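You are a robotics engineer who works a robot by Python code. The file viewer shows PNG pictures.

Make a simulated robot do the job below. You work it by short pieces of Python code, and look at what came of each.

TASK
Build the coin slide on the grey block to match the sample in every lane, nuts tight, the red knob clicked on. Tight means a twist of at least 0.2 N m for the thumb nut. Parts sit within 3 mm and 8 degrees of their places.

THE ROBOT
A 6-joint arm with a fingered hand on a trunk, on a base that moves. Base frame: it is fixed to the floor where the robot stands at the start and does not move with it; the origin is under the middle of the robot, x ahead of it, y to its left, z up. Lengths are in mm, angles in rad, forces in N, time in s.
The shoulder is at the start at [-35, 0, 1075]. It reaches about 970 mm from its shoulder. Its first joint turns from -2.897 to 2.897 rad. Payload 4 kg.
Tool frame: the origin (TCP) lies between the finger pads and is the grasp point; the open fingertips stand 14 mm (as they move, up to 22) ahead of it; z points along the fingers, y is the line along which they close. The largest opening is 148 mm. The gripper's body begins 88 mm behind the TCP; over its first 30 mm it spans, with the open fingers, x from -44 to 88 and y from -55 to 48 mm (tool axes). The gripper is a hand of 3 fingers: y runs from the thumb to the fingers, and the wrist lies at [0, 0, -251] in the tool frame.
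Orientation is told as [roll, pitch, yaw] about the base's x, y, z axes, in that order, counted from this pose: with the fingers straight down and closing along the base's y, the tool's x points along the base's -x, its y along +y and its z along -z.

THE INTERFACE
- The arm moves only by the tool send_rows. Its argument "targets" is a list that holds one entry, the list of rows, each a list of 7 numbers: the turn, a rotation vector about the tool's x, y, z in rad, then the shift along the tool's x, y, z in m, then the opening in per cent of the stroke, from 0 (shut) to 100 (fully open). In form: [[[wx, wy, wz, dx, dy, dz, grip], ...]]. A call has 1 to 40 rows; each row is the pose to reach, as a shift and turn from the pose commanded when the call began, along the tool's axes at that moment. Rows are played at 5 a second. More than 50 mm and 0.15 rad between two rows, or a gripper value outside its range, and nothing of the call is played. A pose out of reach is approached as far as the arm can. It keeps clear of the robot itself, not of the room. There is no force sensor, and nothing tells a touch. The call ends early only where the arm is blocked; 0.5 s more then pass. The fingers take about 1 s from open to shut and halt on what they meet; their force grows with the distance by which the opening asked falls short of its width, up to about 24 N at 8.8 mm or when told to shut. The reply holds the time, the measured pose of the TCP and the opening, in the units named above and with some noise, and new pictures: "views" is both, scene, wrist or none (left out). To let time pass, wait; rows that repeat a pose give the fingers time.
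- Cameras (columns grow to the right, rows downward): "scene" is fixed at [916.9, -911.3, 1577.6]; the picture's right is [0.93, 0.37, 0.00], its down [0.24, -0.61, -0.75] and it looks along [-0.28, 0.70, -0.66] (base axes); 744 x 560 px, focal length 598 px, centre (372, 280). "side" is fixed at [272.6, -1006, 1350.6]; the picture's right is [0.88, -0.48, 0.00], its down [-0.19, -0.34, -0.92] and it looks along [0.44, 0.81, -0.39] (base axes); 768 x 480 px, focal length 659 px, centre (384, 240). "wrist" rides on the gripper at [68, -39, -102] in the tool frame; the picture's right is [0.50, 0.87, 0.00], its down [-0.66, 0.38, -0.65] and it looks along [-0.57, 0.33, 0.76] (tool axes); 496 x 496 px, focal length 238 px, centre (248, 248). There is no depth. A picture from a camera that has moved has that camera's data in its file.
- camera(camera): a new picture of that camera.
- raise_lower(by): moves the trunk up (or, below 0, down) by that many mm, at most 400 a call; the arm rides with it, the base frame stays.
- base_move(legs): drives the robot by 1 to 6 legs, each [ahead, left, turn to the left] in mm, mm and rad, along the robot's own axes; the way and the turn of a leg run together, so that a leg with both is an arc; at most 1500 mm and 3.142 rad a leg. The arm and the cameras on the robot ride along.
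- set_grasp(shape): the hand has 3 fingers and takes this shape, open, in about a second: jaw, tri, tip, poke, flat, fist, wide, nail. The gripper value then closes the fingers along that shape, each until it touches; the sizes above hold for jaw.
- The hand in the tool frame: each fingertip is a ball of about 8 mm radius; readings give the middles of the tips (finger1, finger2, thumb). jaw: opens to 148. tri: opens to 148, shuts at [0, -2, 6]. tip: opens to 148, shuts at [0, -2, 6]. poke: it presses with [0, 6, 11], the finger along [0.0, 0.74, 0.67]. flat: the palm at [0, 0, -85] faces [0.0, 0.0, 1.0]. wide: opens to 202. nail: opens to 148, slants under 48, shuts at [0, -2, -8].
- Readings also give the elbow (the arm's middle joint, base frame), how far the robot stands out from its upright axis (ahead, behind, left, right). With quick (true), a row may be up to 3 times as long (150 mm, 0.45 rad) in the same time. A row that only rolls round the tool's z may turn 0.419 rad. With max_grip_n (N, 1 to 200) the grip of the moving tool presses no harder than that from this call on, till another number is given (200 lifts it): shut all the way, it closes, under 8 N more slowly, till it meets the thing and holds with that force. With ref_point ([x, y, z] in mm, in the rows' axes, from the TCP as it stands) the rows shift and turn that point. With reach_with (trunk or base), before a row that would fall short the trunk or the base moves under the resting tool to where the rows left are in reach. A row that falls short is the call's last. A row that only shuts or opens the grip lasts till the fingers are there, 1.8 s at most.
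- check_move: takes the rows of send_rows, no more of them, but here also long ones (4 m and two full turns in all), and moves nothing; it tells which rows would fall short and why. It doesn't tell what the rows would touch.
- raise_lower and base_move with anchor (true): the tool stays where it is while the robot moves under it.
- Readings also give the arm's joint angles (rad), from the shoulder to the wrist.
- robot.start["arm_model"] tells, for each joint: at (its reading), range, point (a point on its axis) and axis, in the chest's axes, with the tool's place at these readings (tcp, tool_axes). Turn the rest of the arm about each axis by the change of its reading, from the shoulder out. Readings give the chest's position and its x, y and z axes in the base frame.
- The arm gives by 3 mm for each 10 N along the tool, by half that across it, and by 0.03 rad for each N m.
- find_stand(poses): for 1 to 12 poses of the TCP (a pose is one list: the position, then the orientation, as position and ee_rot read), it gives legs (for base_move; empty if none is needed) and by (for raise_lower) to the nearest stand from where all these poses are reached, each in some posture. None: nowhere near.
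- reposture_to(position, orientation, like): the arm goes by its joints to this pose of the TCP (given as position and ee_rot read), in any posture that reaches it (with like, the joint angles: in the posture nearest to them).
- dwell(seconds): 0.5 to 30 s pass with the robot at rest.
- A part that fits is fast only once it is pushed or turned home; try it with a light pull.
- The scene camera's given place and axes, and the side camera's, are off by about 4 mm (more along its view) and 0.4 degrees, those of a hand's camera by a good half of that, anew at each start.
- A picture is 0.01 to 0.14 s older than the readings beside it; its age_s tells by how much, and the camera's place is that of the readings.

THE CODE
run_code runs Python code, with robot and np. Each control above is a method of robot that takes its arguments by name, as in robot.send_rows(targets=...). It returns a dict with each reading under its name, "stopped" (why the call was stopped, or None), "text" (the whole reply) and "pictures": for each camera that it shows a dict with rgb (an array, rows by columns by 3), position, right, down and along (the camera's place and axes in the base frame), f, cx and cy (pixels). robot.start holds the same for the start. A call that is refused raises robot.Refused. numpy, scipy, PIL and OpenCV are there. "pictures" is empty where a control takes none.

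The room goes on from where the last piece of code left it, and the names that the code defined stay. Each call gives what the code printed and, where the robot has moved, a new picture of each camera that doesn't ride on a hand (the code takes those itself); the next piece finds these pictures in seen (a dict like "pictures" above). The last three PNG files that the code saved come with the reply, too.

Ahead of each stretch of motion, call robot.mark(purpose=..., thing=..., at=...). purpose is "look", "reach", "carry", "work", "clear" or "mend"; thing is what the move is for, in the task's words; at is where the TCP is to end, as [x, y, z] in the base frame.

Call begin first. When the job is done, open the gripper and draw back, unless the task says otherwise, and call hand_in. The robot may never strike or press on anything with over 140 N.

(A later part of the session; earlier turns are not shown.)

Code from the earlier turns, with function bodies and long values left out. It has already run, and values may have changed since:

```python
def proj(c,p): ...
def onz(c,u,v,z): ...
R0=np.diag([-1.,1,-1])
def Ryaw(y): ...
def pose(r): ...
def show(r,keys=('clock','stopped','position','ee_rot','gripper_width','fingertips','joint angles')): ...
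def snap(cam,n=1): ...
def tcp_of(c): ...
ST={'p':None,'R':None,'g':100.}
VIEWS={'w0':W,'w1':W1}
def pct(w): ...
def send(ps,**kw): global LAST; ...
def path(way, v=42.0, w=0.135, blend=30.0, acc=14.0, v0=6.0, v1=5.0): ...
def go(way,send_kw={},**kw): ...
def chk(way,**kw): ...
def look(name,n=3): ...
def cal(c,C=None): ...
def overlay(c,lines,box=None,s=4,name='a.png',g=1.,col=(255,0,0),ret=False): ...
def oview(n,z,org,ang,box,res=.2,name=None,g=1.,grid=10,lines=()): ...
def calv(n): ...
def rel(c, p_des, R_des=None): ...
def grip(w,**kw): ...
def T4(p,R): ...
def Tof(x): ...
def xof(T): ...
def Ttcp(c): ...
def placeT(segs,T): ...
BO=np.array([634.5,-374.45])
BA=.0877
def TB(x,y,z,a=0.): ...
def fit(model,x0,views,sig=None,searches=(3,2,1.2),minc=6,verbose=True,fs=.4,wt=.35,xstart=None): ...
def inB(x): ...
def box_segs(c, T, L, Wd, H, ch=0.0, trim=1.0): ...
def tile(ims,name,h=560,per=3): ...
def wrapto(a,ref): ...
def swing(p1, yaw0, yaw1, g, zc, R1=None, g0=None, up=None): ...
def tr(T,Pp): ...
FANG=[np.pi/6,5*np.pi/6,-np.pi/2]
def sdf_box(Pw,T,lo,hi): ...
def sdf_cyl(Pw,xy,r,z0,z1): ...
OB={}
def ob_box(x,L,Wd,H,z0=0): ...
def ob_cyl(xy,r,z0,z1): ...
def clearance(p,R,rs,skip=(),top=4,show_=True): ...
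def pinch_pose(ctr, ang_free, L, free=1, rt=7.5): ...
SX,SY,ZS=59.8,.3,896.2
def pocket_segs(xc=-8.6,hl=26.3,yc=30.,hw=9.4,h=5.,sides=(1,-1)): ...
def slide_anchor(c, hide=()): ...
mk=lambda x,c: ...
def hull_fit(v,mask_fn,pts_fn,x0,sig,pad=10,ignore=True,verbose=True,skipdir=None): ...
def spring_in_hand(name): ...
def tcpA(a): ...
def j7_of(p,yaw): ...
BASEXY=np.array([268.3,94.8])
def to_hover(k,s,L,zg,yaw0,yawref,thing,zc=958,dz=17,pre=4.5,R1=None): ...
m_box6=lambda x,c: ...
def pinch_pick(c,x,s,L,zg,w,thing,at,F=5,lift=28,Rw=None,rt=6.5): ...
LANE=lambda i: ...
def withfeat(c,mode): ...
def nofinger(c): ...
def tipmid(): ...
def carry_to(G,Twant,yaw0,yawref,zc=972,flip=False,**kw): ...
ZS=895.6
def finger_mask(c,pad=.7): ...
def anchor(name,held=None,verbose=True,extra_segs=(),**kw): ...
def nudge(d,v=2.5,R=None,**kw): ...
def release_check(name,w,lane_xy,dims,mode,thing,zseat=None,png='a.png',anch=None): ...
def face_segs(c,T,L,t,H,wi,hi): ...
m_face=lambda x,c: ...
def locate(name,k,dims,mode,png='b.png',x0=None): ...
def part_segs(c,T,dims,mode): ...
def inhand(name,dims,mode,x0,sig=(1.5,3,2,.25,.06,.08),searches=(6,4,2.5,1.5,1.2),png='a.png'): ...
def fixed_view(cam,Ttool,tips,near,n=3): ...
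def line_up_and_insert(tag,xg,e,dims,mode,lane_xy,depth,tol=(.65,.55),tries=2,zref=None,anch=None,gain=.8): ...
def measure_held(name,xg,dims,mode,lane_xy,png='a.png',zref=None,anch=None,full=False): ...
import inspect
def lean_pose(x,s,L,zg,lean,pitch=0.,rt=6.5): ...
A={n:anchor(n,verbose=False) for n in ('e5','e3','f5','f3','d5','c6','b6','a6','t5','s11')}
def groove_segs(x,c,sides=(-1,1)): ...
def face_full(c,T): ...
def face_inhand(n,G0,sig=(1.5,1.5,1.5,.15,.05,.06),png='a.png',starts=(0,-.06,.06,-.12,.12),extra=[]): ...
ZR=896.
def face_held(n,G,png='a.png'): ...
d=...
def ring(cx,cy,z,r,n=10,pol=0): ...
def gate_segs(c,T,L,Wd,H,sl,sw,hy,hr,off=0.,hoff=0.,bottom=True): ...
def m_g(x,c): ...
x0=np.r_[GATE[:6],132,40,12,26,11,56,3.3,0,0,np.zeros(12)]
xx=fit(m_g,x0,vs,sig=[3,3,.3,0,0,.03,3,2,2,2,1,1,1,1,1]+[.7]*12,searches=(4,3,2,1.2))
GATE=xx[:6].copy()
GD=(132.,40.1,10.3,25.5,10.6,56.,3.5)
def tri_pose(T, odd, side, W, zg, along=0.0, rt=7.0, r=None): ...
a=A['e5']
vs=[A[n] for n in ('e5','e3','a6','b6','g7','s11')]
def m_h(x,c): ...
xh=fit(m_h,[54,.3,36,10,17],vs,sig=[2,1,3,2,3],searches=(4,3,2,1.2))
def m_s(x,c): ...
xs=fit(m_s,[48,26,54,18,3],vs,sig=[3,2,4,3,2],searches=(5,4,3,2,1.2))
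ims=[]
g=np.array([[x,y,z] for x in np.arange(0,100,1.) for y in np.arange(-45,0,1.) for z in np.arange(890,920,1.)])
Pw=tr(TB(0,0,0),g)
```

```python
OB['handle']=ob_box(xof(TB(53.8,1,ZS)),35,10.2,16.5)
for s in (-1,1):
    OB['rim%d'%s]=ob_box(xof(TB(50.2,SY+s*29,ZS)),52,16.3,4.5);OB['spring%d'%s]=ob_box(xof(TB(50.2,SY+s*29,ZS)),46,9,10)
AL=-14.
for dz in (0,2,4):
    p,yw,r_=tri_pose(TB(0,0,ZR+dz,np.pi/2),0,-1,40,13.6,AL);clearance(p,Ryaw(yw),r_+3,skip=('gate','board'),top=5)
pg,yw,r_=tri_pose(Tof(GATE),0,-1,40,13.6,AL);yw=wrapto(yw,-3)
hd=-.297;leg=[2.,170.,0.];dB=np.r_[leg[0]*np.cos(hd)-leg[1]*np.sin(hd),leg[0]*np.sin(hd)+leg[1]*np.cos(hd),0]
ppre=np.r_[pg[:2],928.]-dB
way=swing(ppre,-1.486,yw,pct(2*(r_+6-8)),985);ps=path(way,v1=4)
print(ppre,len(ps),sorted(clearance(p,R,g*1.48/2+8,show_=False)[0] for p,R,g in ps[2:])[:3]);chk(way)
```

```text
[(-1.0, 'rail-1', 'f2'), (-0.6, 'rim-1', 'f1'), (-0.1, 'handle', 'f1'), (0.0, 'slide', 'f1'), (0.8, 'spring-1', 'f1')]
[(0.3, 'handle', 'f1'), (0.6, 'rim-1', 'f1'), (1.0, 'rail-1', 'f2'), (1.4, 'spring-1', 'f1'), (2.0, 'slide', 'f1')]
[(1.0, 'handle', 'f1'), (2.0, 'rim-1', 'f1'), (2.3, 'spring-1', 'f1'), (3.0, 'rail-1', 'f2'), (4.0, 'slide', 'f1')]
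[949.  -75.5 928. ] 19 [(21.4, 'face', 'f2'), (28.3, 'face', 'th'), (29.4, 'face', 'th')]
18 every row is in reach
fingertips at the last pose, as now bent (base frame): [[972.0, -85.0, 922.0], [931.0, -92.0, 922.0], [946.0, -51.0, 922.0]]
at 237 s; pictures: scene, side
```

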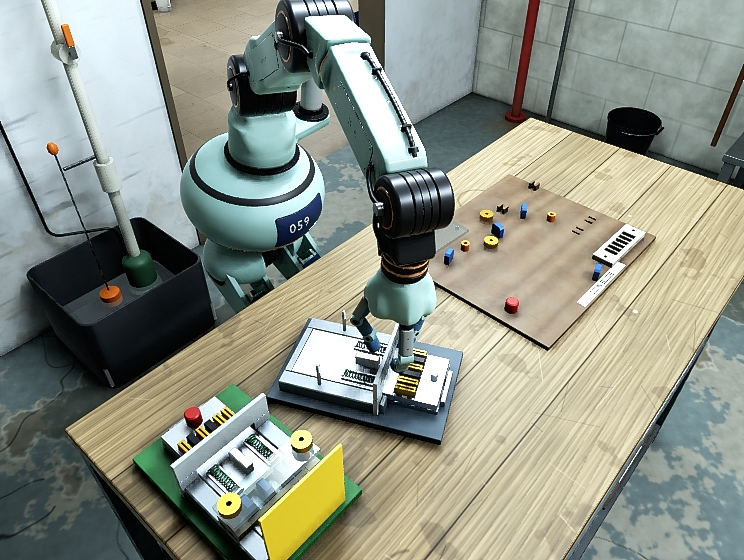

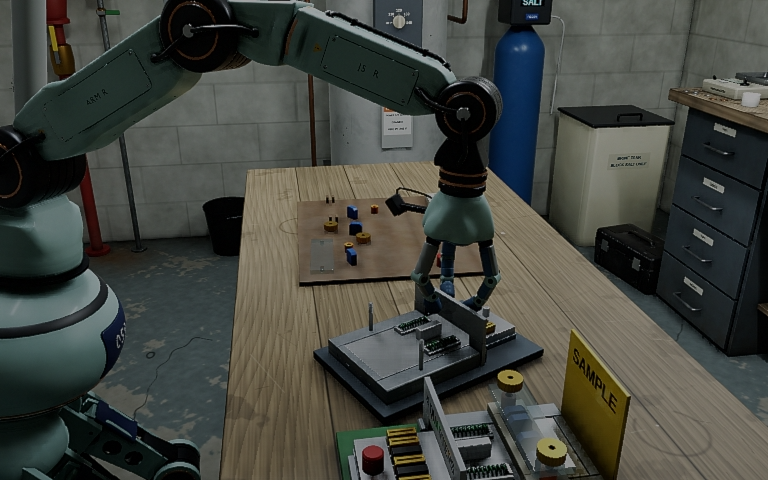

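```python
robot.mark(purpose='reach',thing='gate',at=pg.round(1).tolist())
r=go(way,v1=4,send_kw=dict(views='none'));show(r)
r=robot.base_move(legs=[leg]);print(r['text']);LAST=r
c=look('h1');ST['p'],ST['R']=tcp_of(c)
print(pose(r))
```

```text
{'clock': 241.1, 'stopped': None, 'position': [949.7, -76.8, 930.4], 'ee_rot': [-0.001, 0.001, -3.001], 'gripper_width': 67.0, 'fingertips': [[35.2, 21.0, 5.9], [-36.5, 21.3, 6.0], [0.2, -42.2, 6.0]], 'joint angles': [-0.051, 0.962, 0.0, 0.607, -0.009, 1.403, 1.189]}
clock: 243.2
position: [1000.8, 85.3, 928.4]
ee_rot: [-0.001, 0.002, -3.001]
gripper_width: 67.0
shape: jaw
fingertips: [[35.2, 21.0, 5.9], [-36.5, 21.3, 6.0], [0.2, -42.2, 6.0]]
joint angles: [-0.051, 0.962, 0.0, 0.609, -0.009, 1.401, 1.189]
elbow: [665.7, 171.7, 1198.9]
trunk travel left (down, up): [-227.0, 90.0]
robot x, y, heading: [353.0, 244.8, -0.296]
stands out: [742.0, 302.0, 365.0, 260.0]
chest position: [290.8, 265.8, 1079.6]
chest axes: [[0.9431, -0.2873, -0.1677], [0.2914, 0.9566, 0.0002], [0.1603, -0.0491, 0.9858]]
h1 tcp [1000.85, 84.84, 928.69] [-0.001, 0.0011, -3.0014] cmd [948.96, -75.46, 928.0] [0.0, 0.0, -3.0057]
(array([1000.8,   85.3,  928.4]), array([[ 1. ,  0.1,  0. ],
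       [ 0.1, -1. ,  0. ],
       [ 0. , -0. , -1. ]]))
at 243 s; pictures: scene, side
```

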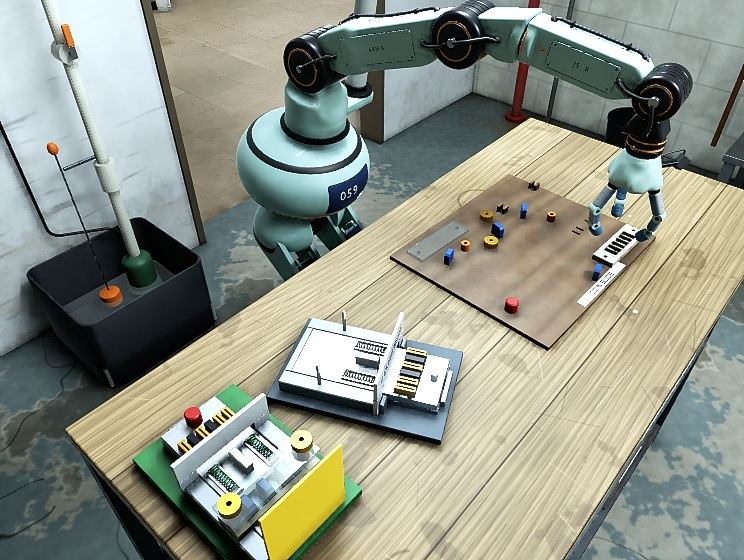

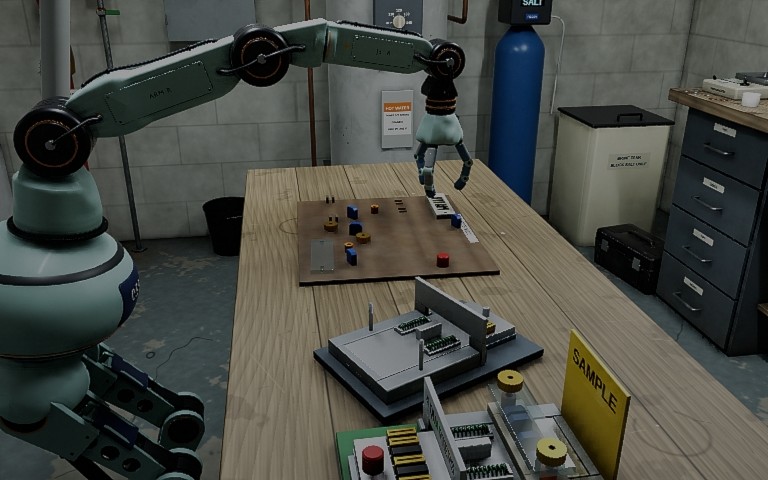

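```python
BASE0=np.array(BASEXY).copy();BASEXY=BASE0+[51.9,156.5]
m_gate=lambda x,c:gate_segs(c,Tof(x),*GD)
xg_=fit(m_gate,GATE,['h1'],sig=[2,2,1,0,0,.02],searches=(4,3,2,1.2))
a=calv('h1');overlay(a,[[P,Q] for P,Q,p in m_gate(xg_,a) if p is not None],box=(60,40,440,400),s=2.6,g=.9)
pg,yw,r_=tri_pose(Tof(xg_),0,-1,40,13.8,AL);yw=wrapto(yw,-3);pd,Rd=rel(c,pg,Ryaw(yw));print(pg,pd)
chk([(pd+[0,0,20],Rd,ST['g']),(pd,Rd,ST['g'])],v=12)
```

```text
fit [1014.475, 95.409, 870.758, 0.0, 0.0, 1.182] sd [0.064, 0.047, 0.17, 0.0, 0.0, 0.001] n 692 med px 0.18
a.png box 60 40 440 400 scale 2.6
[1000.8   85.9  884.6] [1000.8   85.9  884.6]
5 every row is in reach
fingertips at the last pose, as now bent (base frame): [[1039.0, 70.0, 879.0], [968.0, 61.0, 879.0], [995.0, 128.0, 879.0]]
at 243 s; pictures: scene, side, a.png
```

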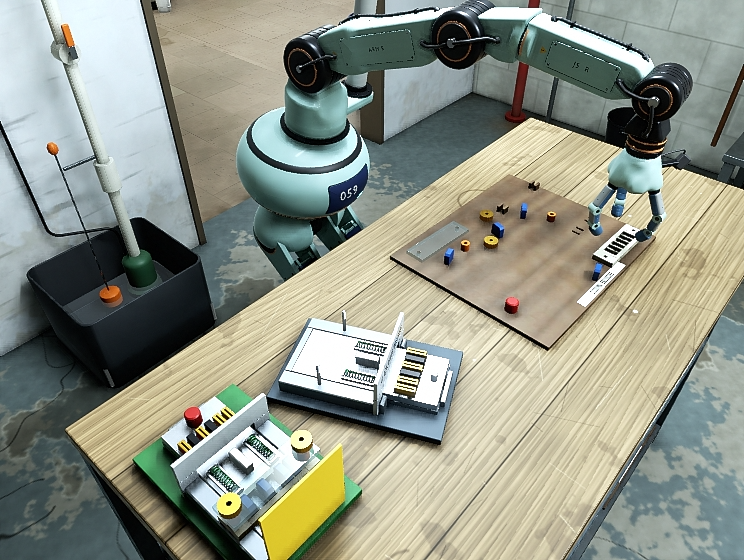

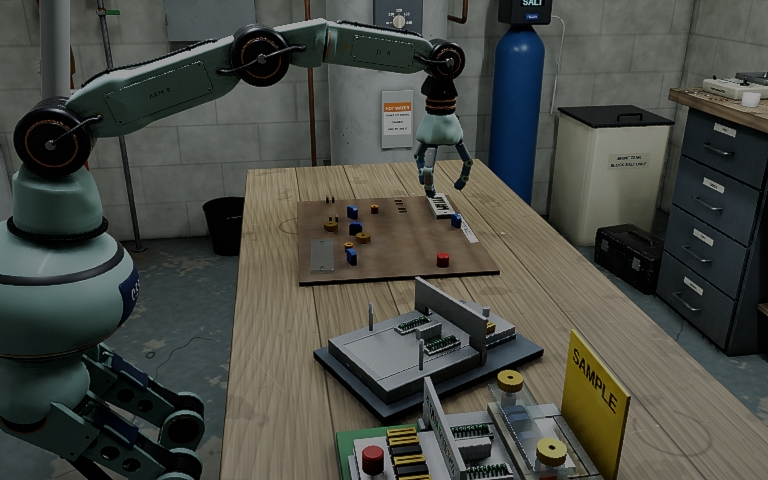

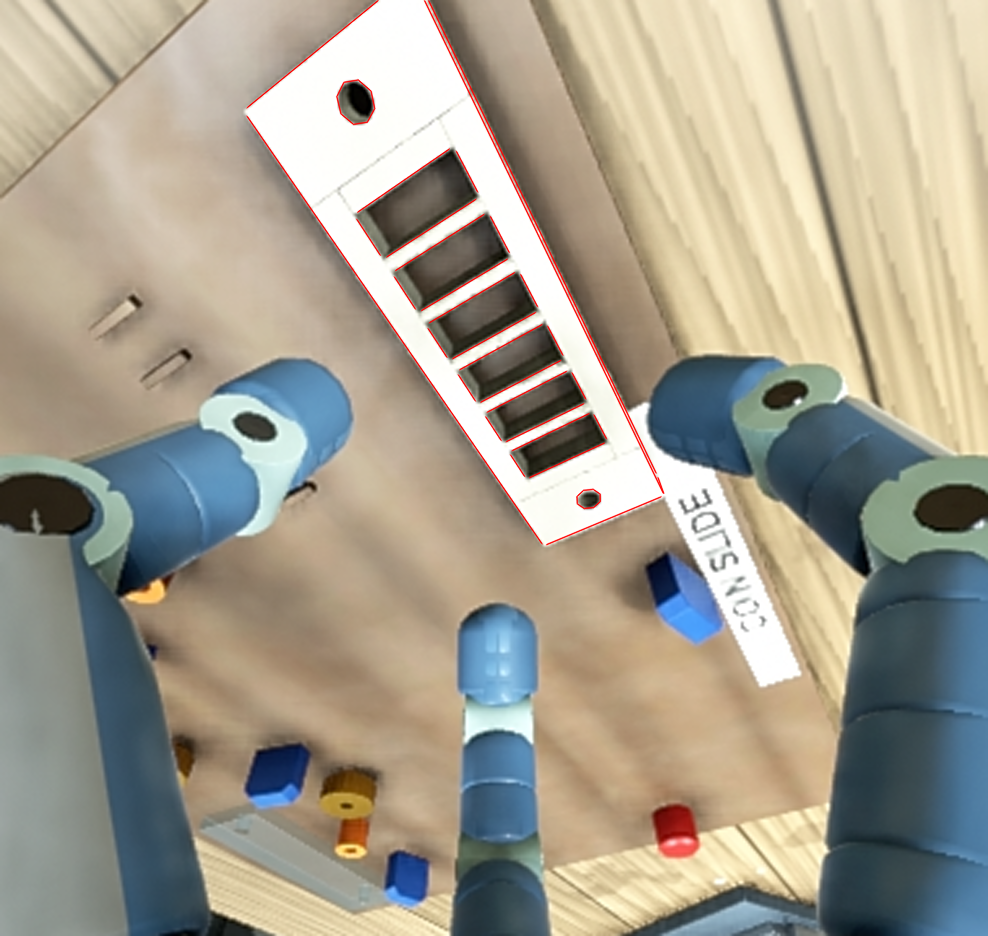

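```python
cr=np.array([onz(a,(60+u/2.6,40+v/2.6),872) for u,v in ((92,335),(138,300),(143,385),(188,355),(312,487))]);print(cr.round(0))
tips=np.array([[1039,70],[968,61],[995,128]]);d=np.linalg.norm(cr[:,None,:2]-tips[None],axis=2);print(d.min(0).round(1))
if d.min()>13:
    r=go([(pd+[0,0,22],Rd,ST['g']),(pd+[0,0,1],Rd,ST['g'])],v=12,blend=4,acc=6,v1=2.5);show(r)
    c=look('h2');xg2=fit(m_gate,xg_,['h2'],sig=[2,2,2,.01,.01,.02],searches=(4,3,2,1.2))
    print('gate in hand',xof(np.linalg.inv(Ttcp(c)@T4([0,0,0],R0))@Tof(xg2)).round(3))
    a=calv('h2');overlay(a,[[P,Q] for P,Q,p in m_gate(xg2,a) if p is not None],box=(60,40,440,400),s=2.6,g=.9)
```

```text
Traceback (most recent call last):
  File "code123", line 1, in <module>
    cr=np.array([onz(a,(60+u/2.6,40+v/2.6),872) for u,v in ((92,335),(138,300),(143,385),(188,355),(312,487))]);print(cr.round(0))
                 ~~~^^^^^^^^^^^^^^^^^^^^^^^^^^^
TypeError: onz() missing 1 required positional argument: 'z'
at 243 s; pictures: none, as the robot has not moved
```

```python
cr=np.array([onz(a,60+u/2.6,40+v/2.6,872) for u,v in ((92,335),(138,300),(143,385),(188,355),(312,487))]);print(cr.round(0))
tips=np.array([[1039,70],[968,61],[995,128]]);d=np.linalg.norm(cr[:,None,:2]-tips[None],axis=2);print(d.min(0).round(1))
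if d.min()>13:
    r=go([(pd+[0,0,22],Rd,ST['g']),(pd+[0,0,1],Rd,ST['g'])],v=12,blend=4,acc=6,v1=2.5);show(r)
    c=look('h2');xg2=fit(m_gate,xg_,['h2'],sig=[2,2,2,.01,.01,.02],searches=(4,3,2,1.2))
    print('gate in hand',xof(np.linalg.inv(Ttcp(c)@T4([0,0,0],R0))@Tof(xg2)).round(3))
    a=calv('h2');overlay(a,[[P,Q] for P,Q,p in m_gate(xg2,a) if p is not None],box=(60,40,440,400),s=2.6,g=.9)
```

```text
[[948. 177. 872.]
 [965. 171. 872.]
 [942. 162. 872.]
 [958. 155. 872.]
 [939. 109. 872.]]
[107.   56.1  45.8]
{'clock': 244.7, 'stopped': None, 'position': [1001.4, 87.2, 886.9], 'ee_rot': [-0.001, 0.001, -3.001], 'gripper_width': 67.0, 'fingertips': [[35.2, 21.0, 5.9], [-36.5, 21.3, 6.0], [0.2, -42.2, 6.0]], 'joint angles': [-0.052, 0.99, 0.0, 0.672, -0.009, 1.311, 1.19]}
h2 tcp [1000.63, 87.27, 887.14] [0.001, 0.0, -3.0023] cmd [1000.84, 85.86, 885.56] [0.0, 0.0, -3.0064]
fit [1013.75, 96.287, 870.61, -0.003, 0.007, 1.182] sd [0.054, 0.039, 0.096, 0.005, 0.002, 0.001] n 841 med px 0.17
gate in hand [-14.2  -7.1 -16.5  -0.    0.   -2.1]
a.png box 60 40 440 400 scale 2.6
at 245 s; pictures: scene, side, a.png
```

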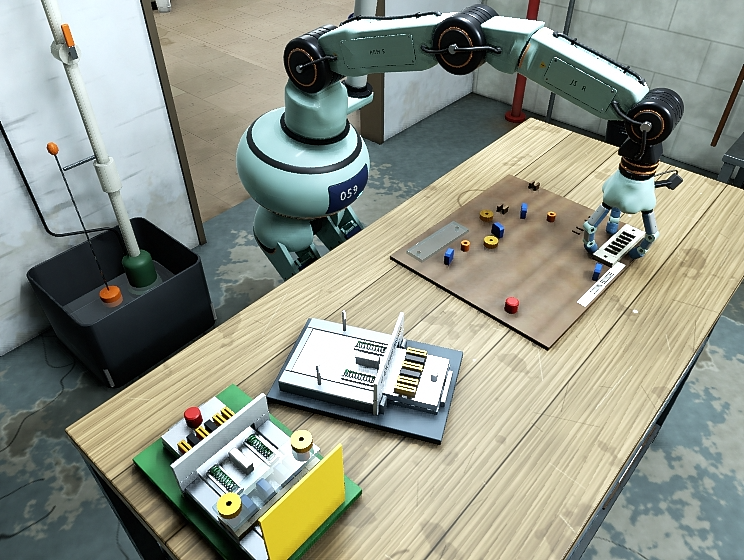

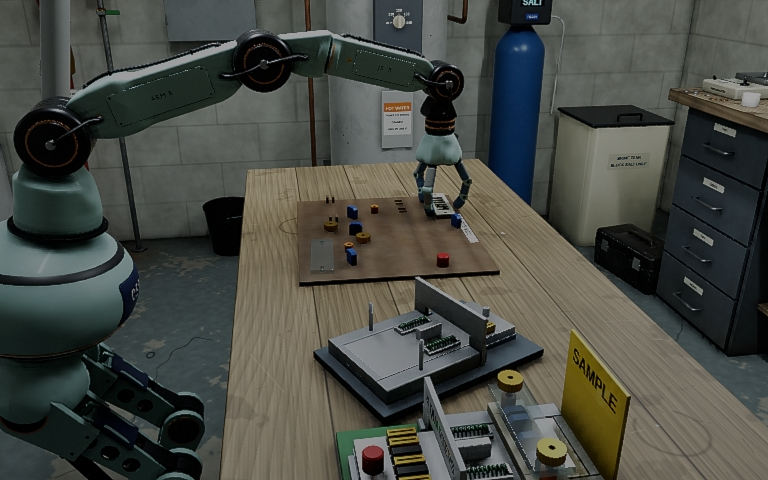

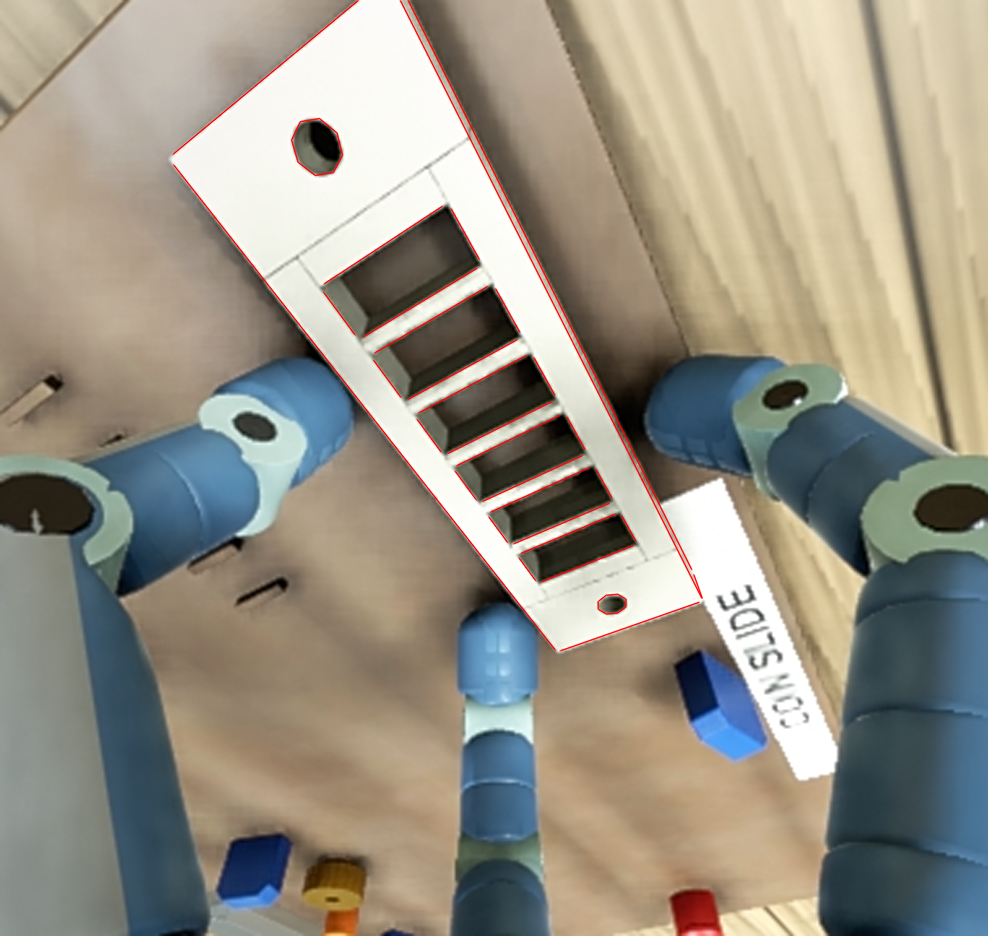

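```python
r=send([(ST['p']+[0,0,-1.5],ST['R'],ST['g']),(ST['p']+[0,0,-2.7],ST['R'],ST['g'])],views='none');show(r,('position','fingertips'))
r=grip(50,max_grip_n=12);show(r,('position','gripper_width','fingertips'))
c=look('h3');xg3=fit(m_gate,xg2,['h3'],sig=[2,2,2,.05,.03,.05],searches=(5,3,2,1.2))
print('gate in hand',xof(np.linalg.inv(Ttcp(c)@T4([0,0,0],R0))@Tof(xg3)).round(3).tolist())
a=calv('h3');overlay(a,[[P,Q] for P,Q,p in m_gate(xg3,a) if p is not None],box=(60,40,440,400),s=2.6,g=.9)
```

```text
{'position': [1002.2, 85.6, 883.8], 'fingertips': [[35.2, 21.0, 5.9], [-36.5, 21.3, 6.0], [0.2, -42.2, 6.0]]}
{'position': [1001.6, 86.5, 883.6], 'gripper_width': 49.6, 'fingertips': [[30.2, 17.7, 6.5], [-25.5, 10.9, 3.7], [-0.4, -27.4, 3.5]]}
h3 tcp [1002.78, 87.34, 884.3] [0.0028, 0.0031, -3.004] cmd [1000.84, 85.86, 882.86] [0.0, 0.0, -3.0064]
fit [1015.274, 95.758, 870.674, -0.074, 0.023, 1.199] sd [0.164, 0.111, 0.207, 0.012, 0.004, 0.003] n 392 med px 0.29
gate in hand [-13.488, -6.659, -13.649, -0.07, 0.022, -2.08]
a.png box 60 40 440 400 scale 2.6
at 247 s; pictures: scene, side, a.png
```

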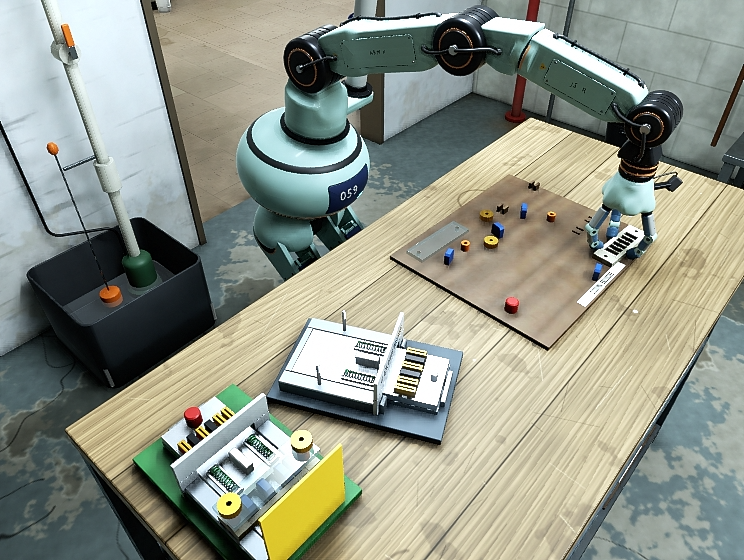

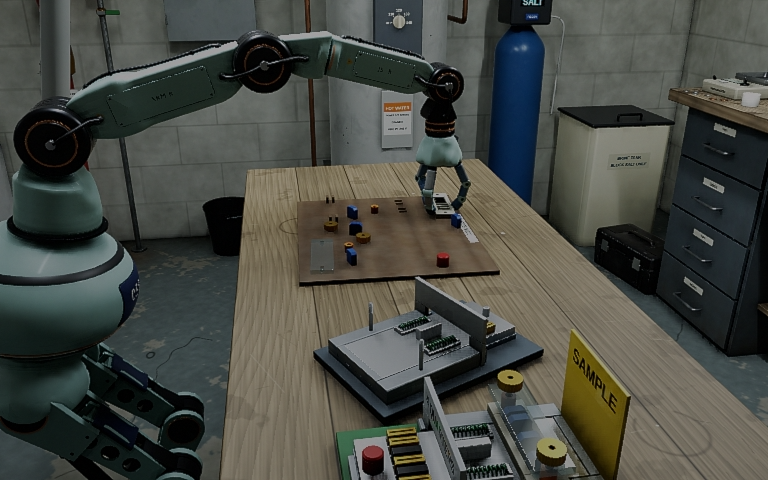

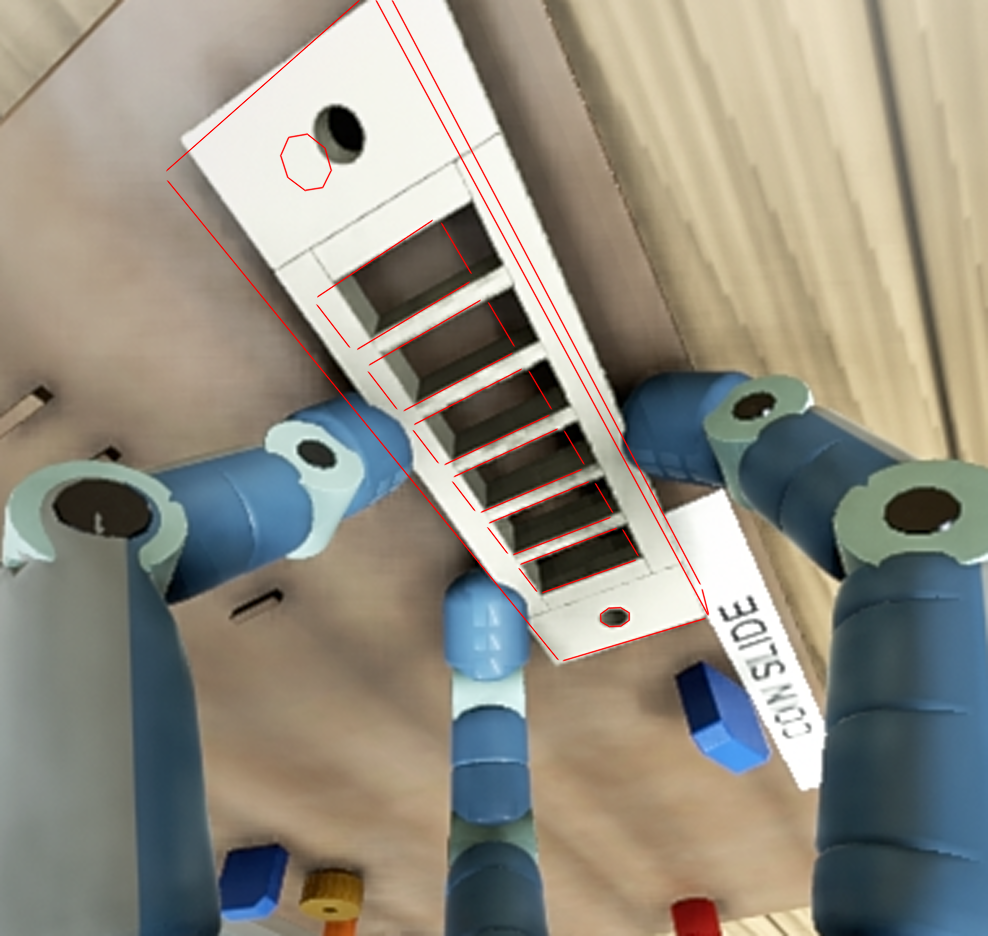

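```python
def multifit(m,x0,views,sig,starts,searches=(5,3,2,1.2),verbose=True):
    best=None
    for d in starts:
        x=fit(m,x0,views,sig=sig,searches=searches,verbose=False,xstart=np.array(x0,float)+d)
        if best is None or fit.info['inl']>best[0]: best=(fit.info['inl'],x,dict(fit.info))
    fit.info=best[2]
    if verbose: print('fit',best[1].round(3).tolist(),'sd',best[2]['sd'].round(3).tolist(),best[2]['n'],best[0],round(best[2]['med'],2))
    return best[1]
nrm=np.array([np.cos(-.388),np.sin(-.388)])
xg3=multifit(m_gate,xg2,['h3'],[3,3,2,.1,.03,.06],[np.r_[nrm*d,dz,0,0,da] for d in (1.5,3) for dz in (0,2) for da in (0,-.03)])
a=calv('h3');overlay(a,[[P,Q] for P,Q,p in m_gate(xg3,a) if p is not None],box=(60,40,440,400),s=2.6,g=.9)
print('tips in gate frame',tr(np.linalg.inv(Tof(xg3))@Ttcp(c),c['tips']).round(1).tolist())
fx=[calv(snap(k,3)) for k in ('side','scene')];ims=[]
for k in fx:
    u,v=proj(k,xg3[:3]);ims.append(overlay(k,[],box=(u-35,v-35,u+35,v+25),s=12,ret=True,g=.8))
tile(ims,'b.png',h=720,per=2)
```

```text
fit [1017.617, 95.37, 871.733, 0.036, 0.007, 1.135] sd [0.084, 0.045, 0.092, 0.008, 0.002, 0.001] 697 591 0.22
a.png box 60 40 440 400 scale 2.6
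tips in gate frame [[-12.1, -24.7, 7.0], [-36.6, 25.8, 7.6], [9.2, 25.6, 8.1]]
at 247 s; pictures: a.png, b.png
```

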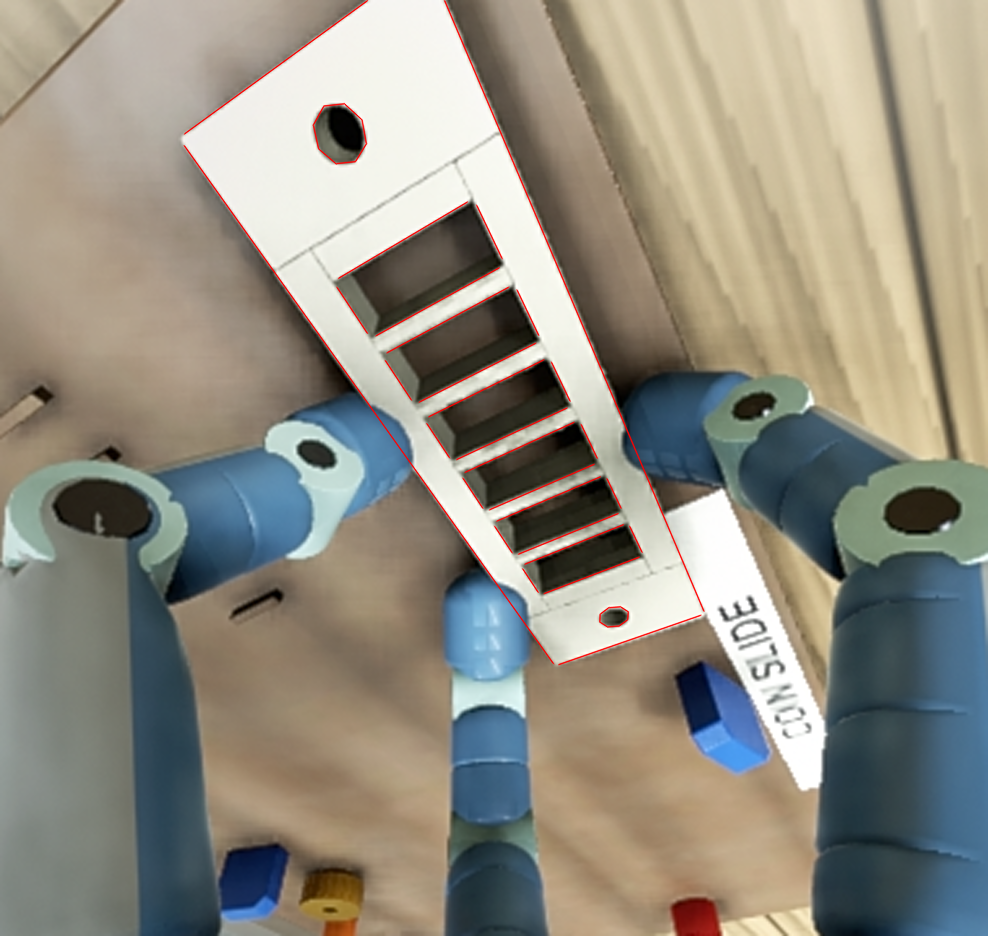

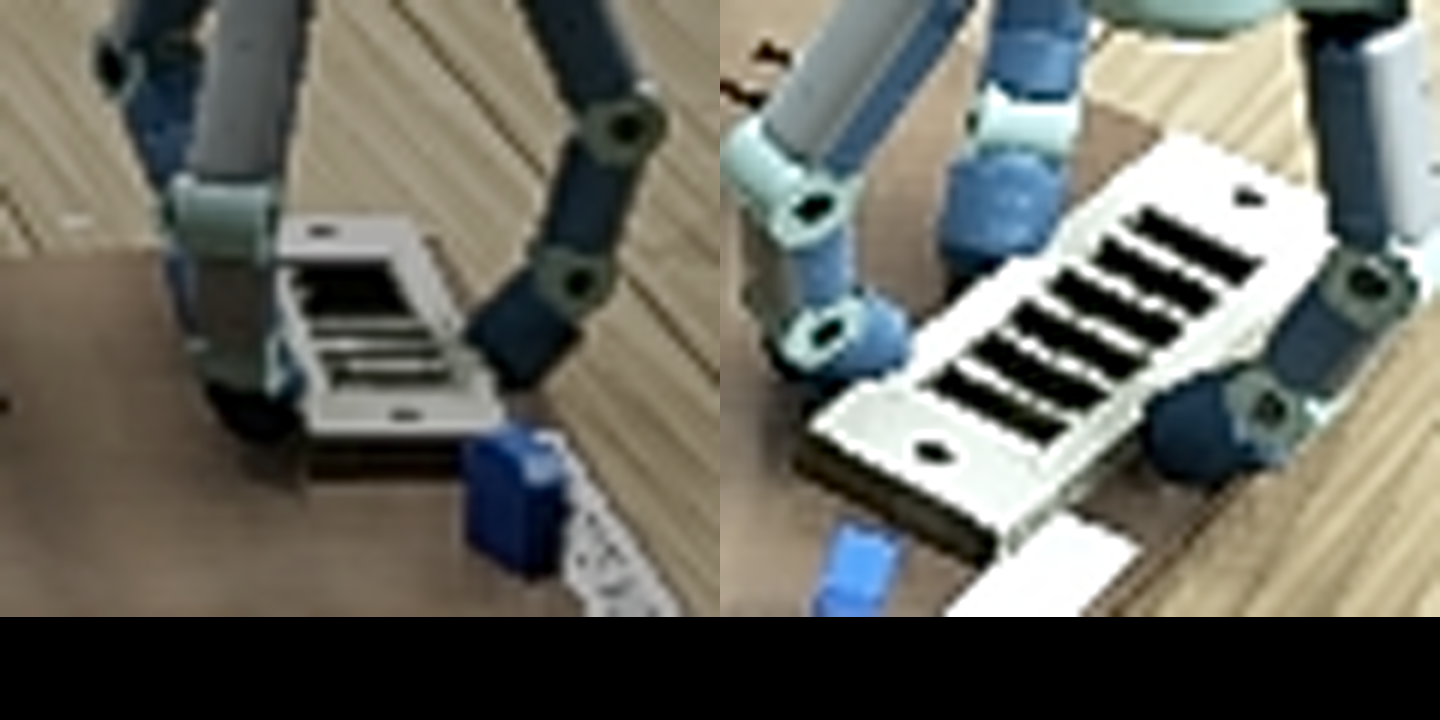

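```python
Gg=np.linalg.inv(Ttcp(VIEWS['h3']))@Tof(xg3)
robot.mark(purpose='carry',thing='gate',at=TB(-10,-14,ZR+15)[:3,3].round(1).tolist())
p0=ST['p'].copy();r=send([(p0+[0,0,z],ST['R'],ST['g']) for z in (2,5,8,10)]);show(r,('position','gripper_width','fingertips'))
def gate_inhand(n,G0,png='a.png',sig=(1,1,1,.06,.04,.04),dims=None,segs=None):
    c=calv(n);Tt=Ttcp(VIEWS[n]);m=lambda x,c:(segs or gate_segs)(c,Tt@G0@Tof(x),*(dims or GD))
    x=multifit(m,np.zeros(6),[c],sig,[np.zeros(6),[0,0,0,.04,0,0],[0,0,0,-.04,0,0],[0,0,0,0,0,.015],[0,0,0,0,0,-.015]],searches=(4,2.5,1.5,1.2))
    G=G0@Tof(x);print('world',xof(Tt@G).round(3).tolist(),'tips',tr(np.linalg.inv(G),VIEWS[n]['tips']).round(1).tolist())
    if png: overlay(c,[[P,Q] for P,Q,p in m(x,c) if p is not None],box=(60,40,440,400),s=2.4,g=.9,name=png)
    return G
c=look('h4');Gg=gate_inhand('h4',Gg)
```

```text
{'position': [1003.1, 86.7, 893.0], 'gripper_width': 49.0, 'fingertips': [[32.5, 17.1, 5.7], [-27.4, 16.4, 5.3], [-0.3, -30.8, 5.8]]}
h4 tcp [1001.3, 86.31, 892.71] [-0.0006, -0.0005, -3.0035] cmd [1000.84, 85.86, 892.86] [0.0, 0.0, -3.0064]
fit [0.377, -0.024, -1.395, 0.009, 0.002, 0.022] sd [0.052, 0.089, 0.11, 0.009, 0.003, 0.001] 671 468 0.32
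world [1016.205, 94.724, 878.708, 0.05, 0.007, 1.158] tips [[-11.3, -25.9, 9.5], [-42.1, 25.4, 7.1], [12.3, 27.0, 7.0]]
a.png box 60 40 440 400 scale 2.4
at 248 s; pictures: scene, side, a.png
```

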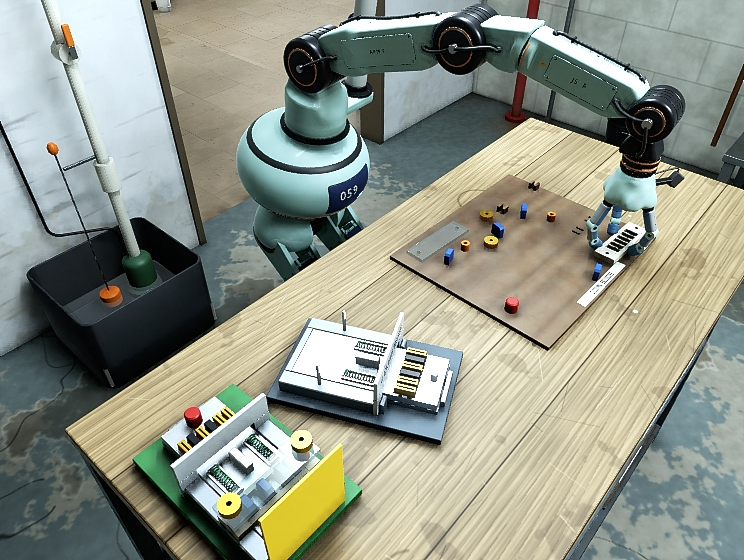

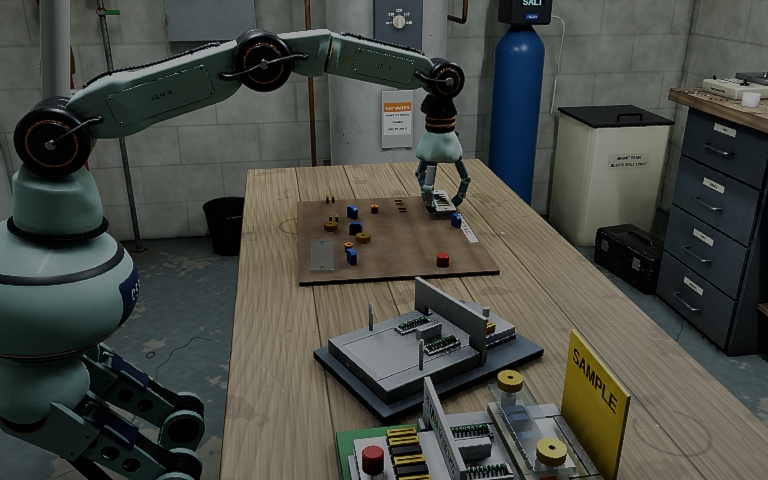

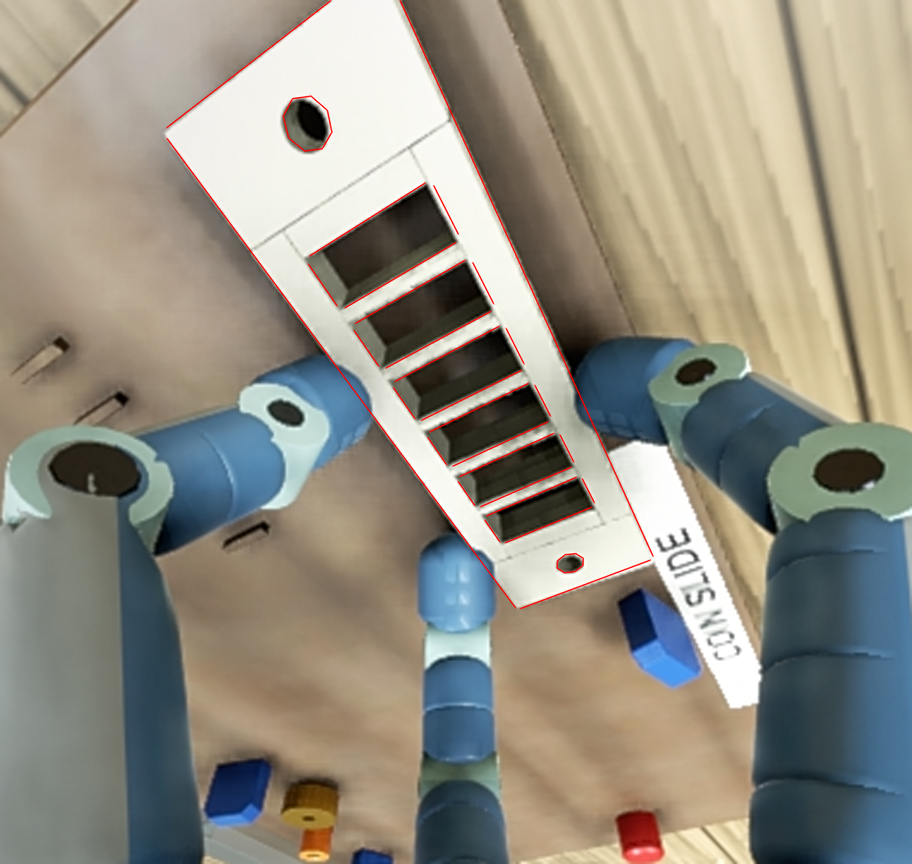

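```python
Gg=gate_inhand('h4',Gg,png=None,sig=(1,1,1,.1,.04,.04))
r=send([(ST['p'],ST['R'],pct(43))]*4,max_grip_n=12);show(r,('position','gripper_width','fingertips'))
c=look('h5');Gg=gate_inhand('h5',Gg,sig=(2,2,2,.1,.04,.05))
```

```text
fit [-0.006, 0.007, -0.027, 0.0, -0.0, 0.0] sd [0.05, 0.09, 0.11, 0.009, 0.003, 0.001] 671 472 0.31
world [1016.195, 94.722, 878.682, 0.05, 0.007, 1.158] tips [[-11.3, -25.9, 9.5], [-42.1, 25.4, 7.2], [12.3, 27.0, 7.0]]
{'position': [1003.1, 86.7, 892.9], 'gripper_width': 47.4, 'fingertips': [[32.5, 17.1, 5.7], [-22.8, 12.8, 4.5], [0.0, -27.4, 5.8]]}
h5 tcp [1001.3, 86.31, 892.6] [-0.0005, -0.0004, -3.0036] cmd [1000.84, 85.86, 892.86] [0.0, 0.0, -3.0064]
fit [-1.343, -0.533, 0.583, 0.007, 0.016, 0.019] sd [0.044, 0.088, 0.099, 0.009, 0.003, 0.001] 692 547 0.25
world [1016.182, 93.268, 879.145, 0.057, 0.022, 1.178] tips [[-10.6, -25.1, 9.0], [-34.9, 24.7, 6.8], [11.3, 25.4, 6.5]]
a.png box 60 40 440 400 scale 2.4
at 249 s; pictures: scene, side, a.png
```

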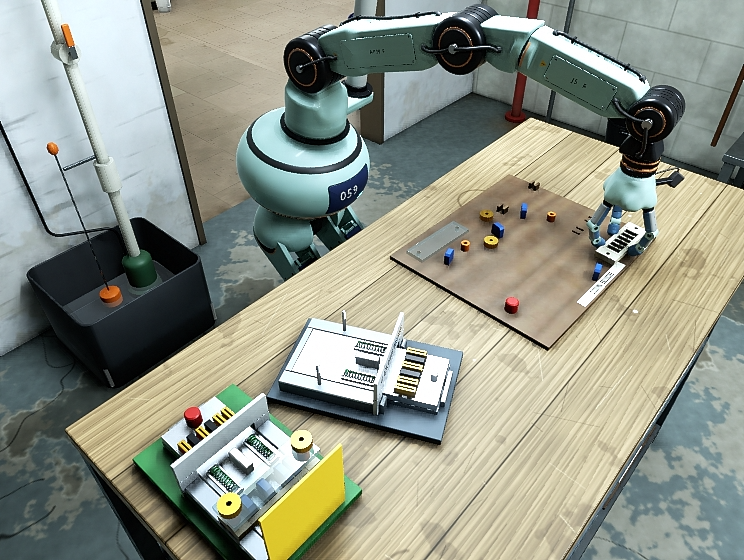

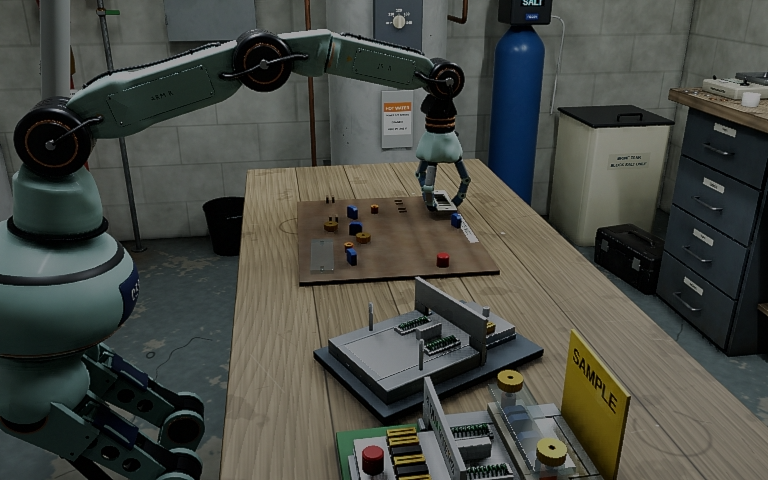

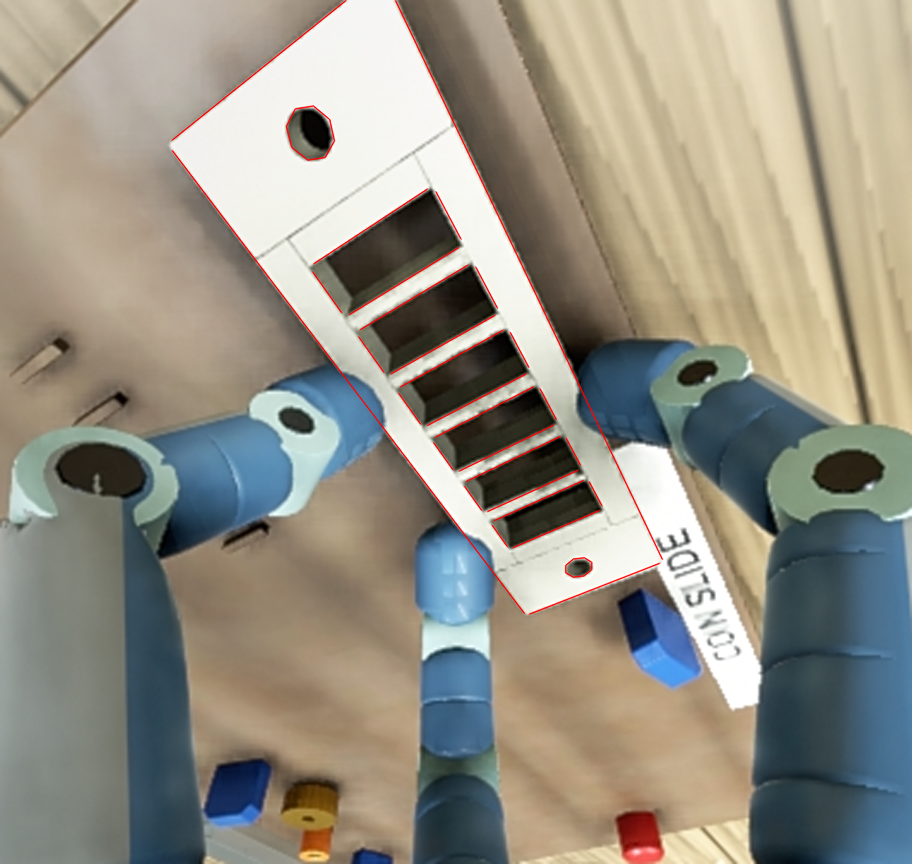

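```python
fx=[calv(snap(k,4)) for k in ('side','scene')];ims=[];Tw=Ttcp(VIEWS['h5'])@Gg
for k in fx:
    u,v=proj(k,Tw[:3,3]);ims.append(overlay(k,[],box=(u-28,v-25,u+28,v+25),s=14,ret=True,g=.8));ims.append(overlay(k,[[P,Q] for P,Q,p in box_segs(k,Tw,132,40,10.3) if p is not None],box=(u-28,v-25,u+28,v+25),s=14,ret=True,g=.8))
tile(ims,'b.png',h=700,per=2)
c=look('h5b');Gg=gate_inhand('h5b',Gg,png=None);print(c['tips'])
```

```text
h5b tcp [1001.3, 86.31, 892.6] [-0.0005, -0.0004, -3.0036] cmd [1000.84, 85.86, 892.86] [0.0, 0.0, -3.0064]
fit [0.002, -0.003, 0.009, 0.001, 0.0, 0.0] sd [0.042, 0.088, 0.099, 0.009, 0.003, 0.001] 691 547 0.26
world [1016.186, 93.268, 879.154, 0.058, 0.022, 1.178] tips [[-10.6, -25.1, 9.0], [-34.9, 24.7, 6.8], [11.3, 25.4, 6.5]]
[[ 32.5  17.1   5.7]
 [-22.8  12.8   4.5]
 [  0.  -27.4   5.8]]
at 249 s; pictures: b.png
```

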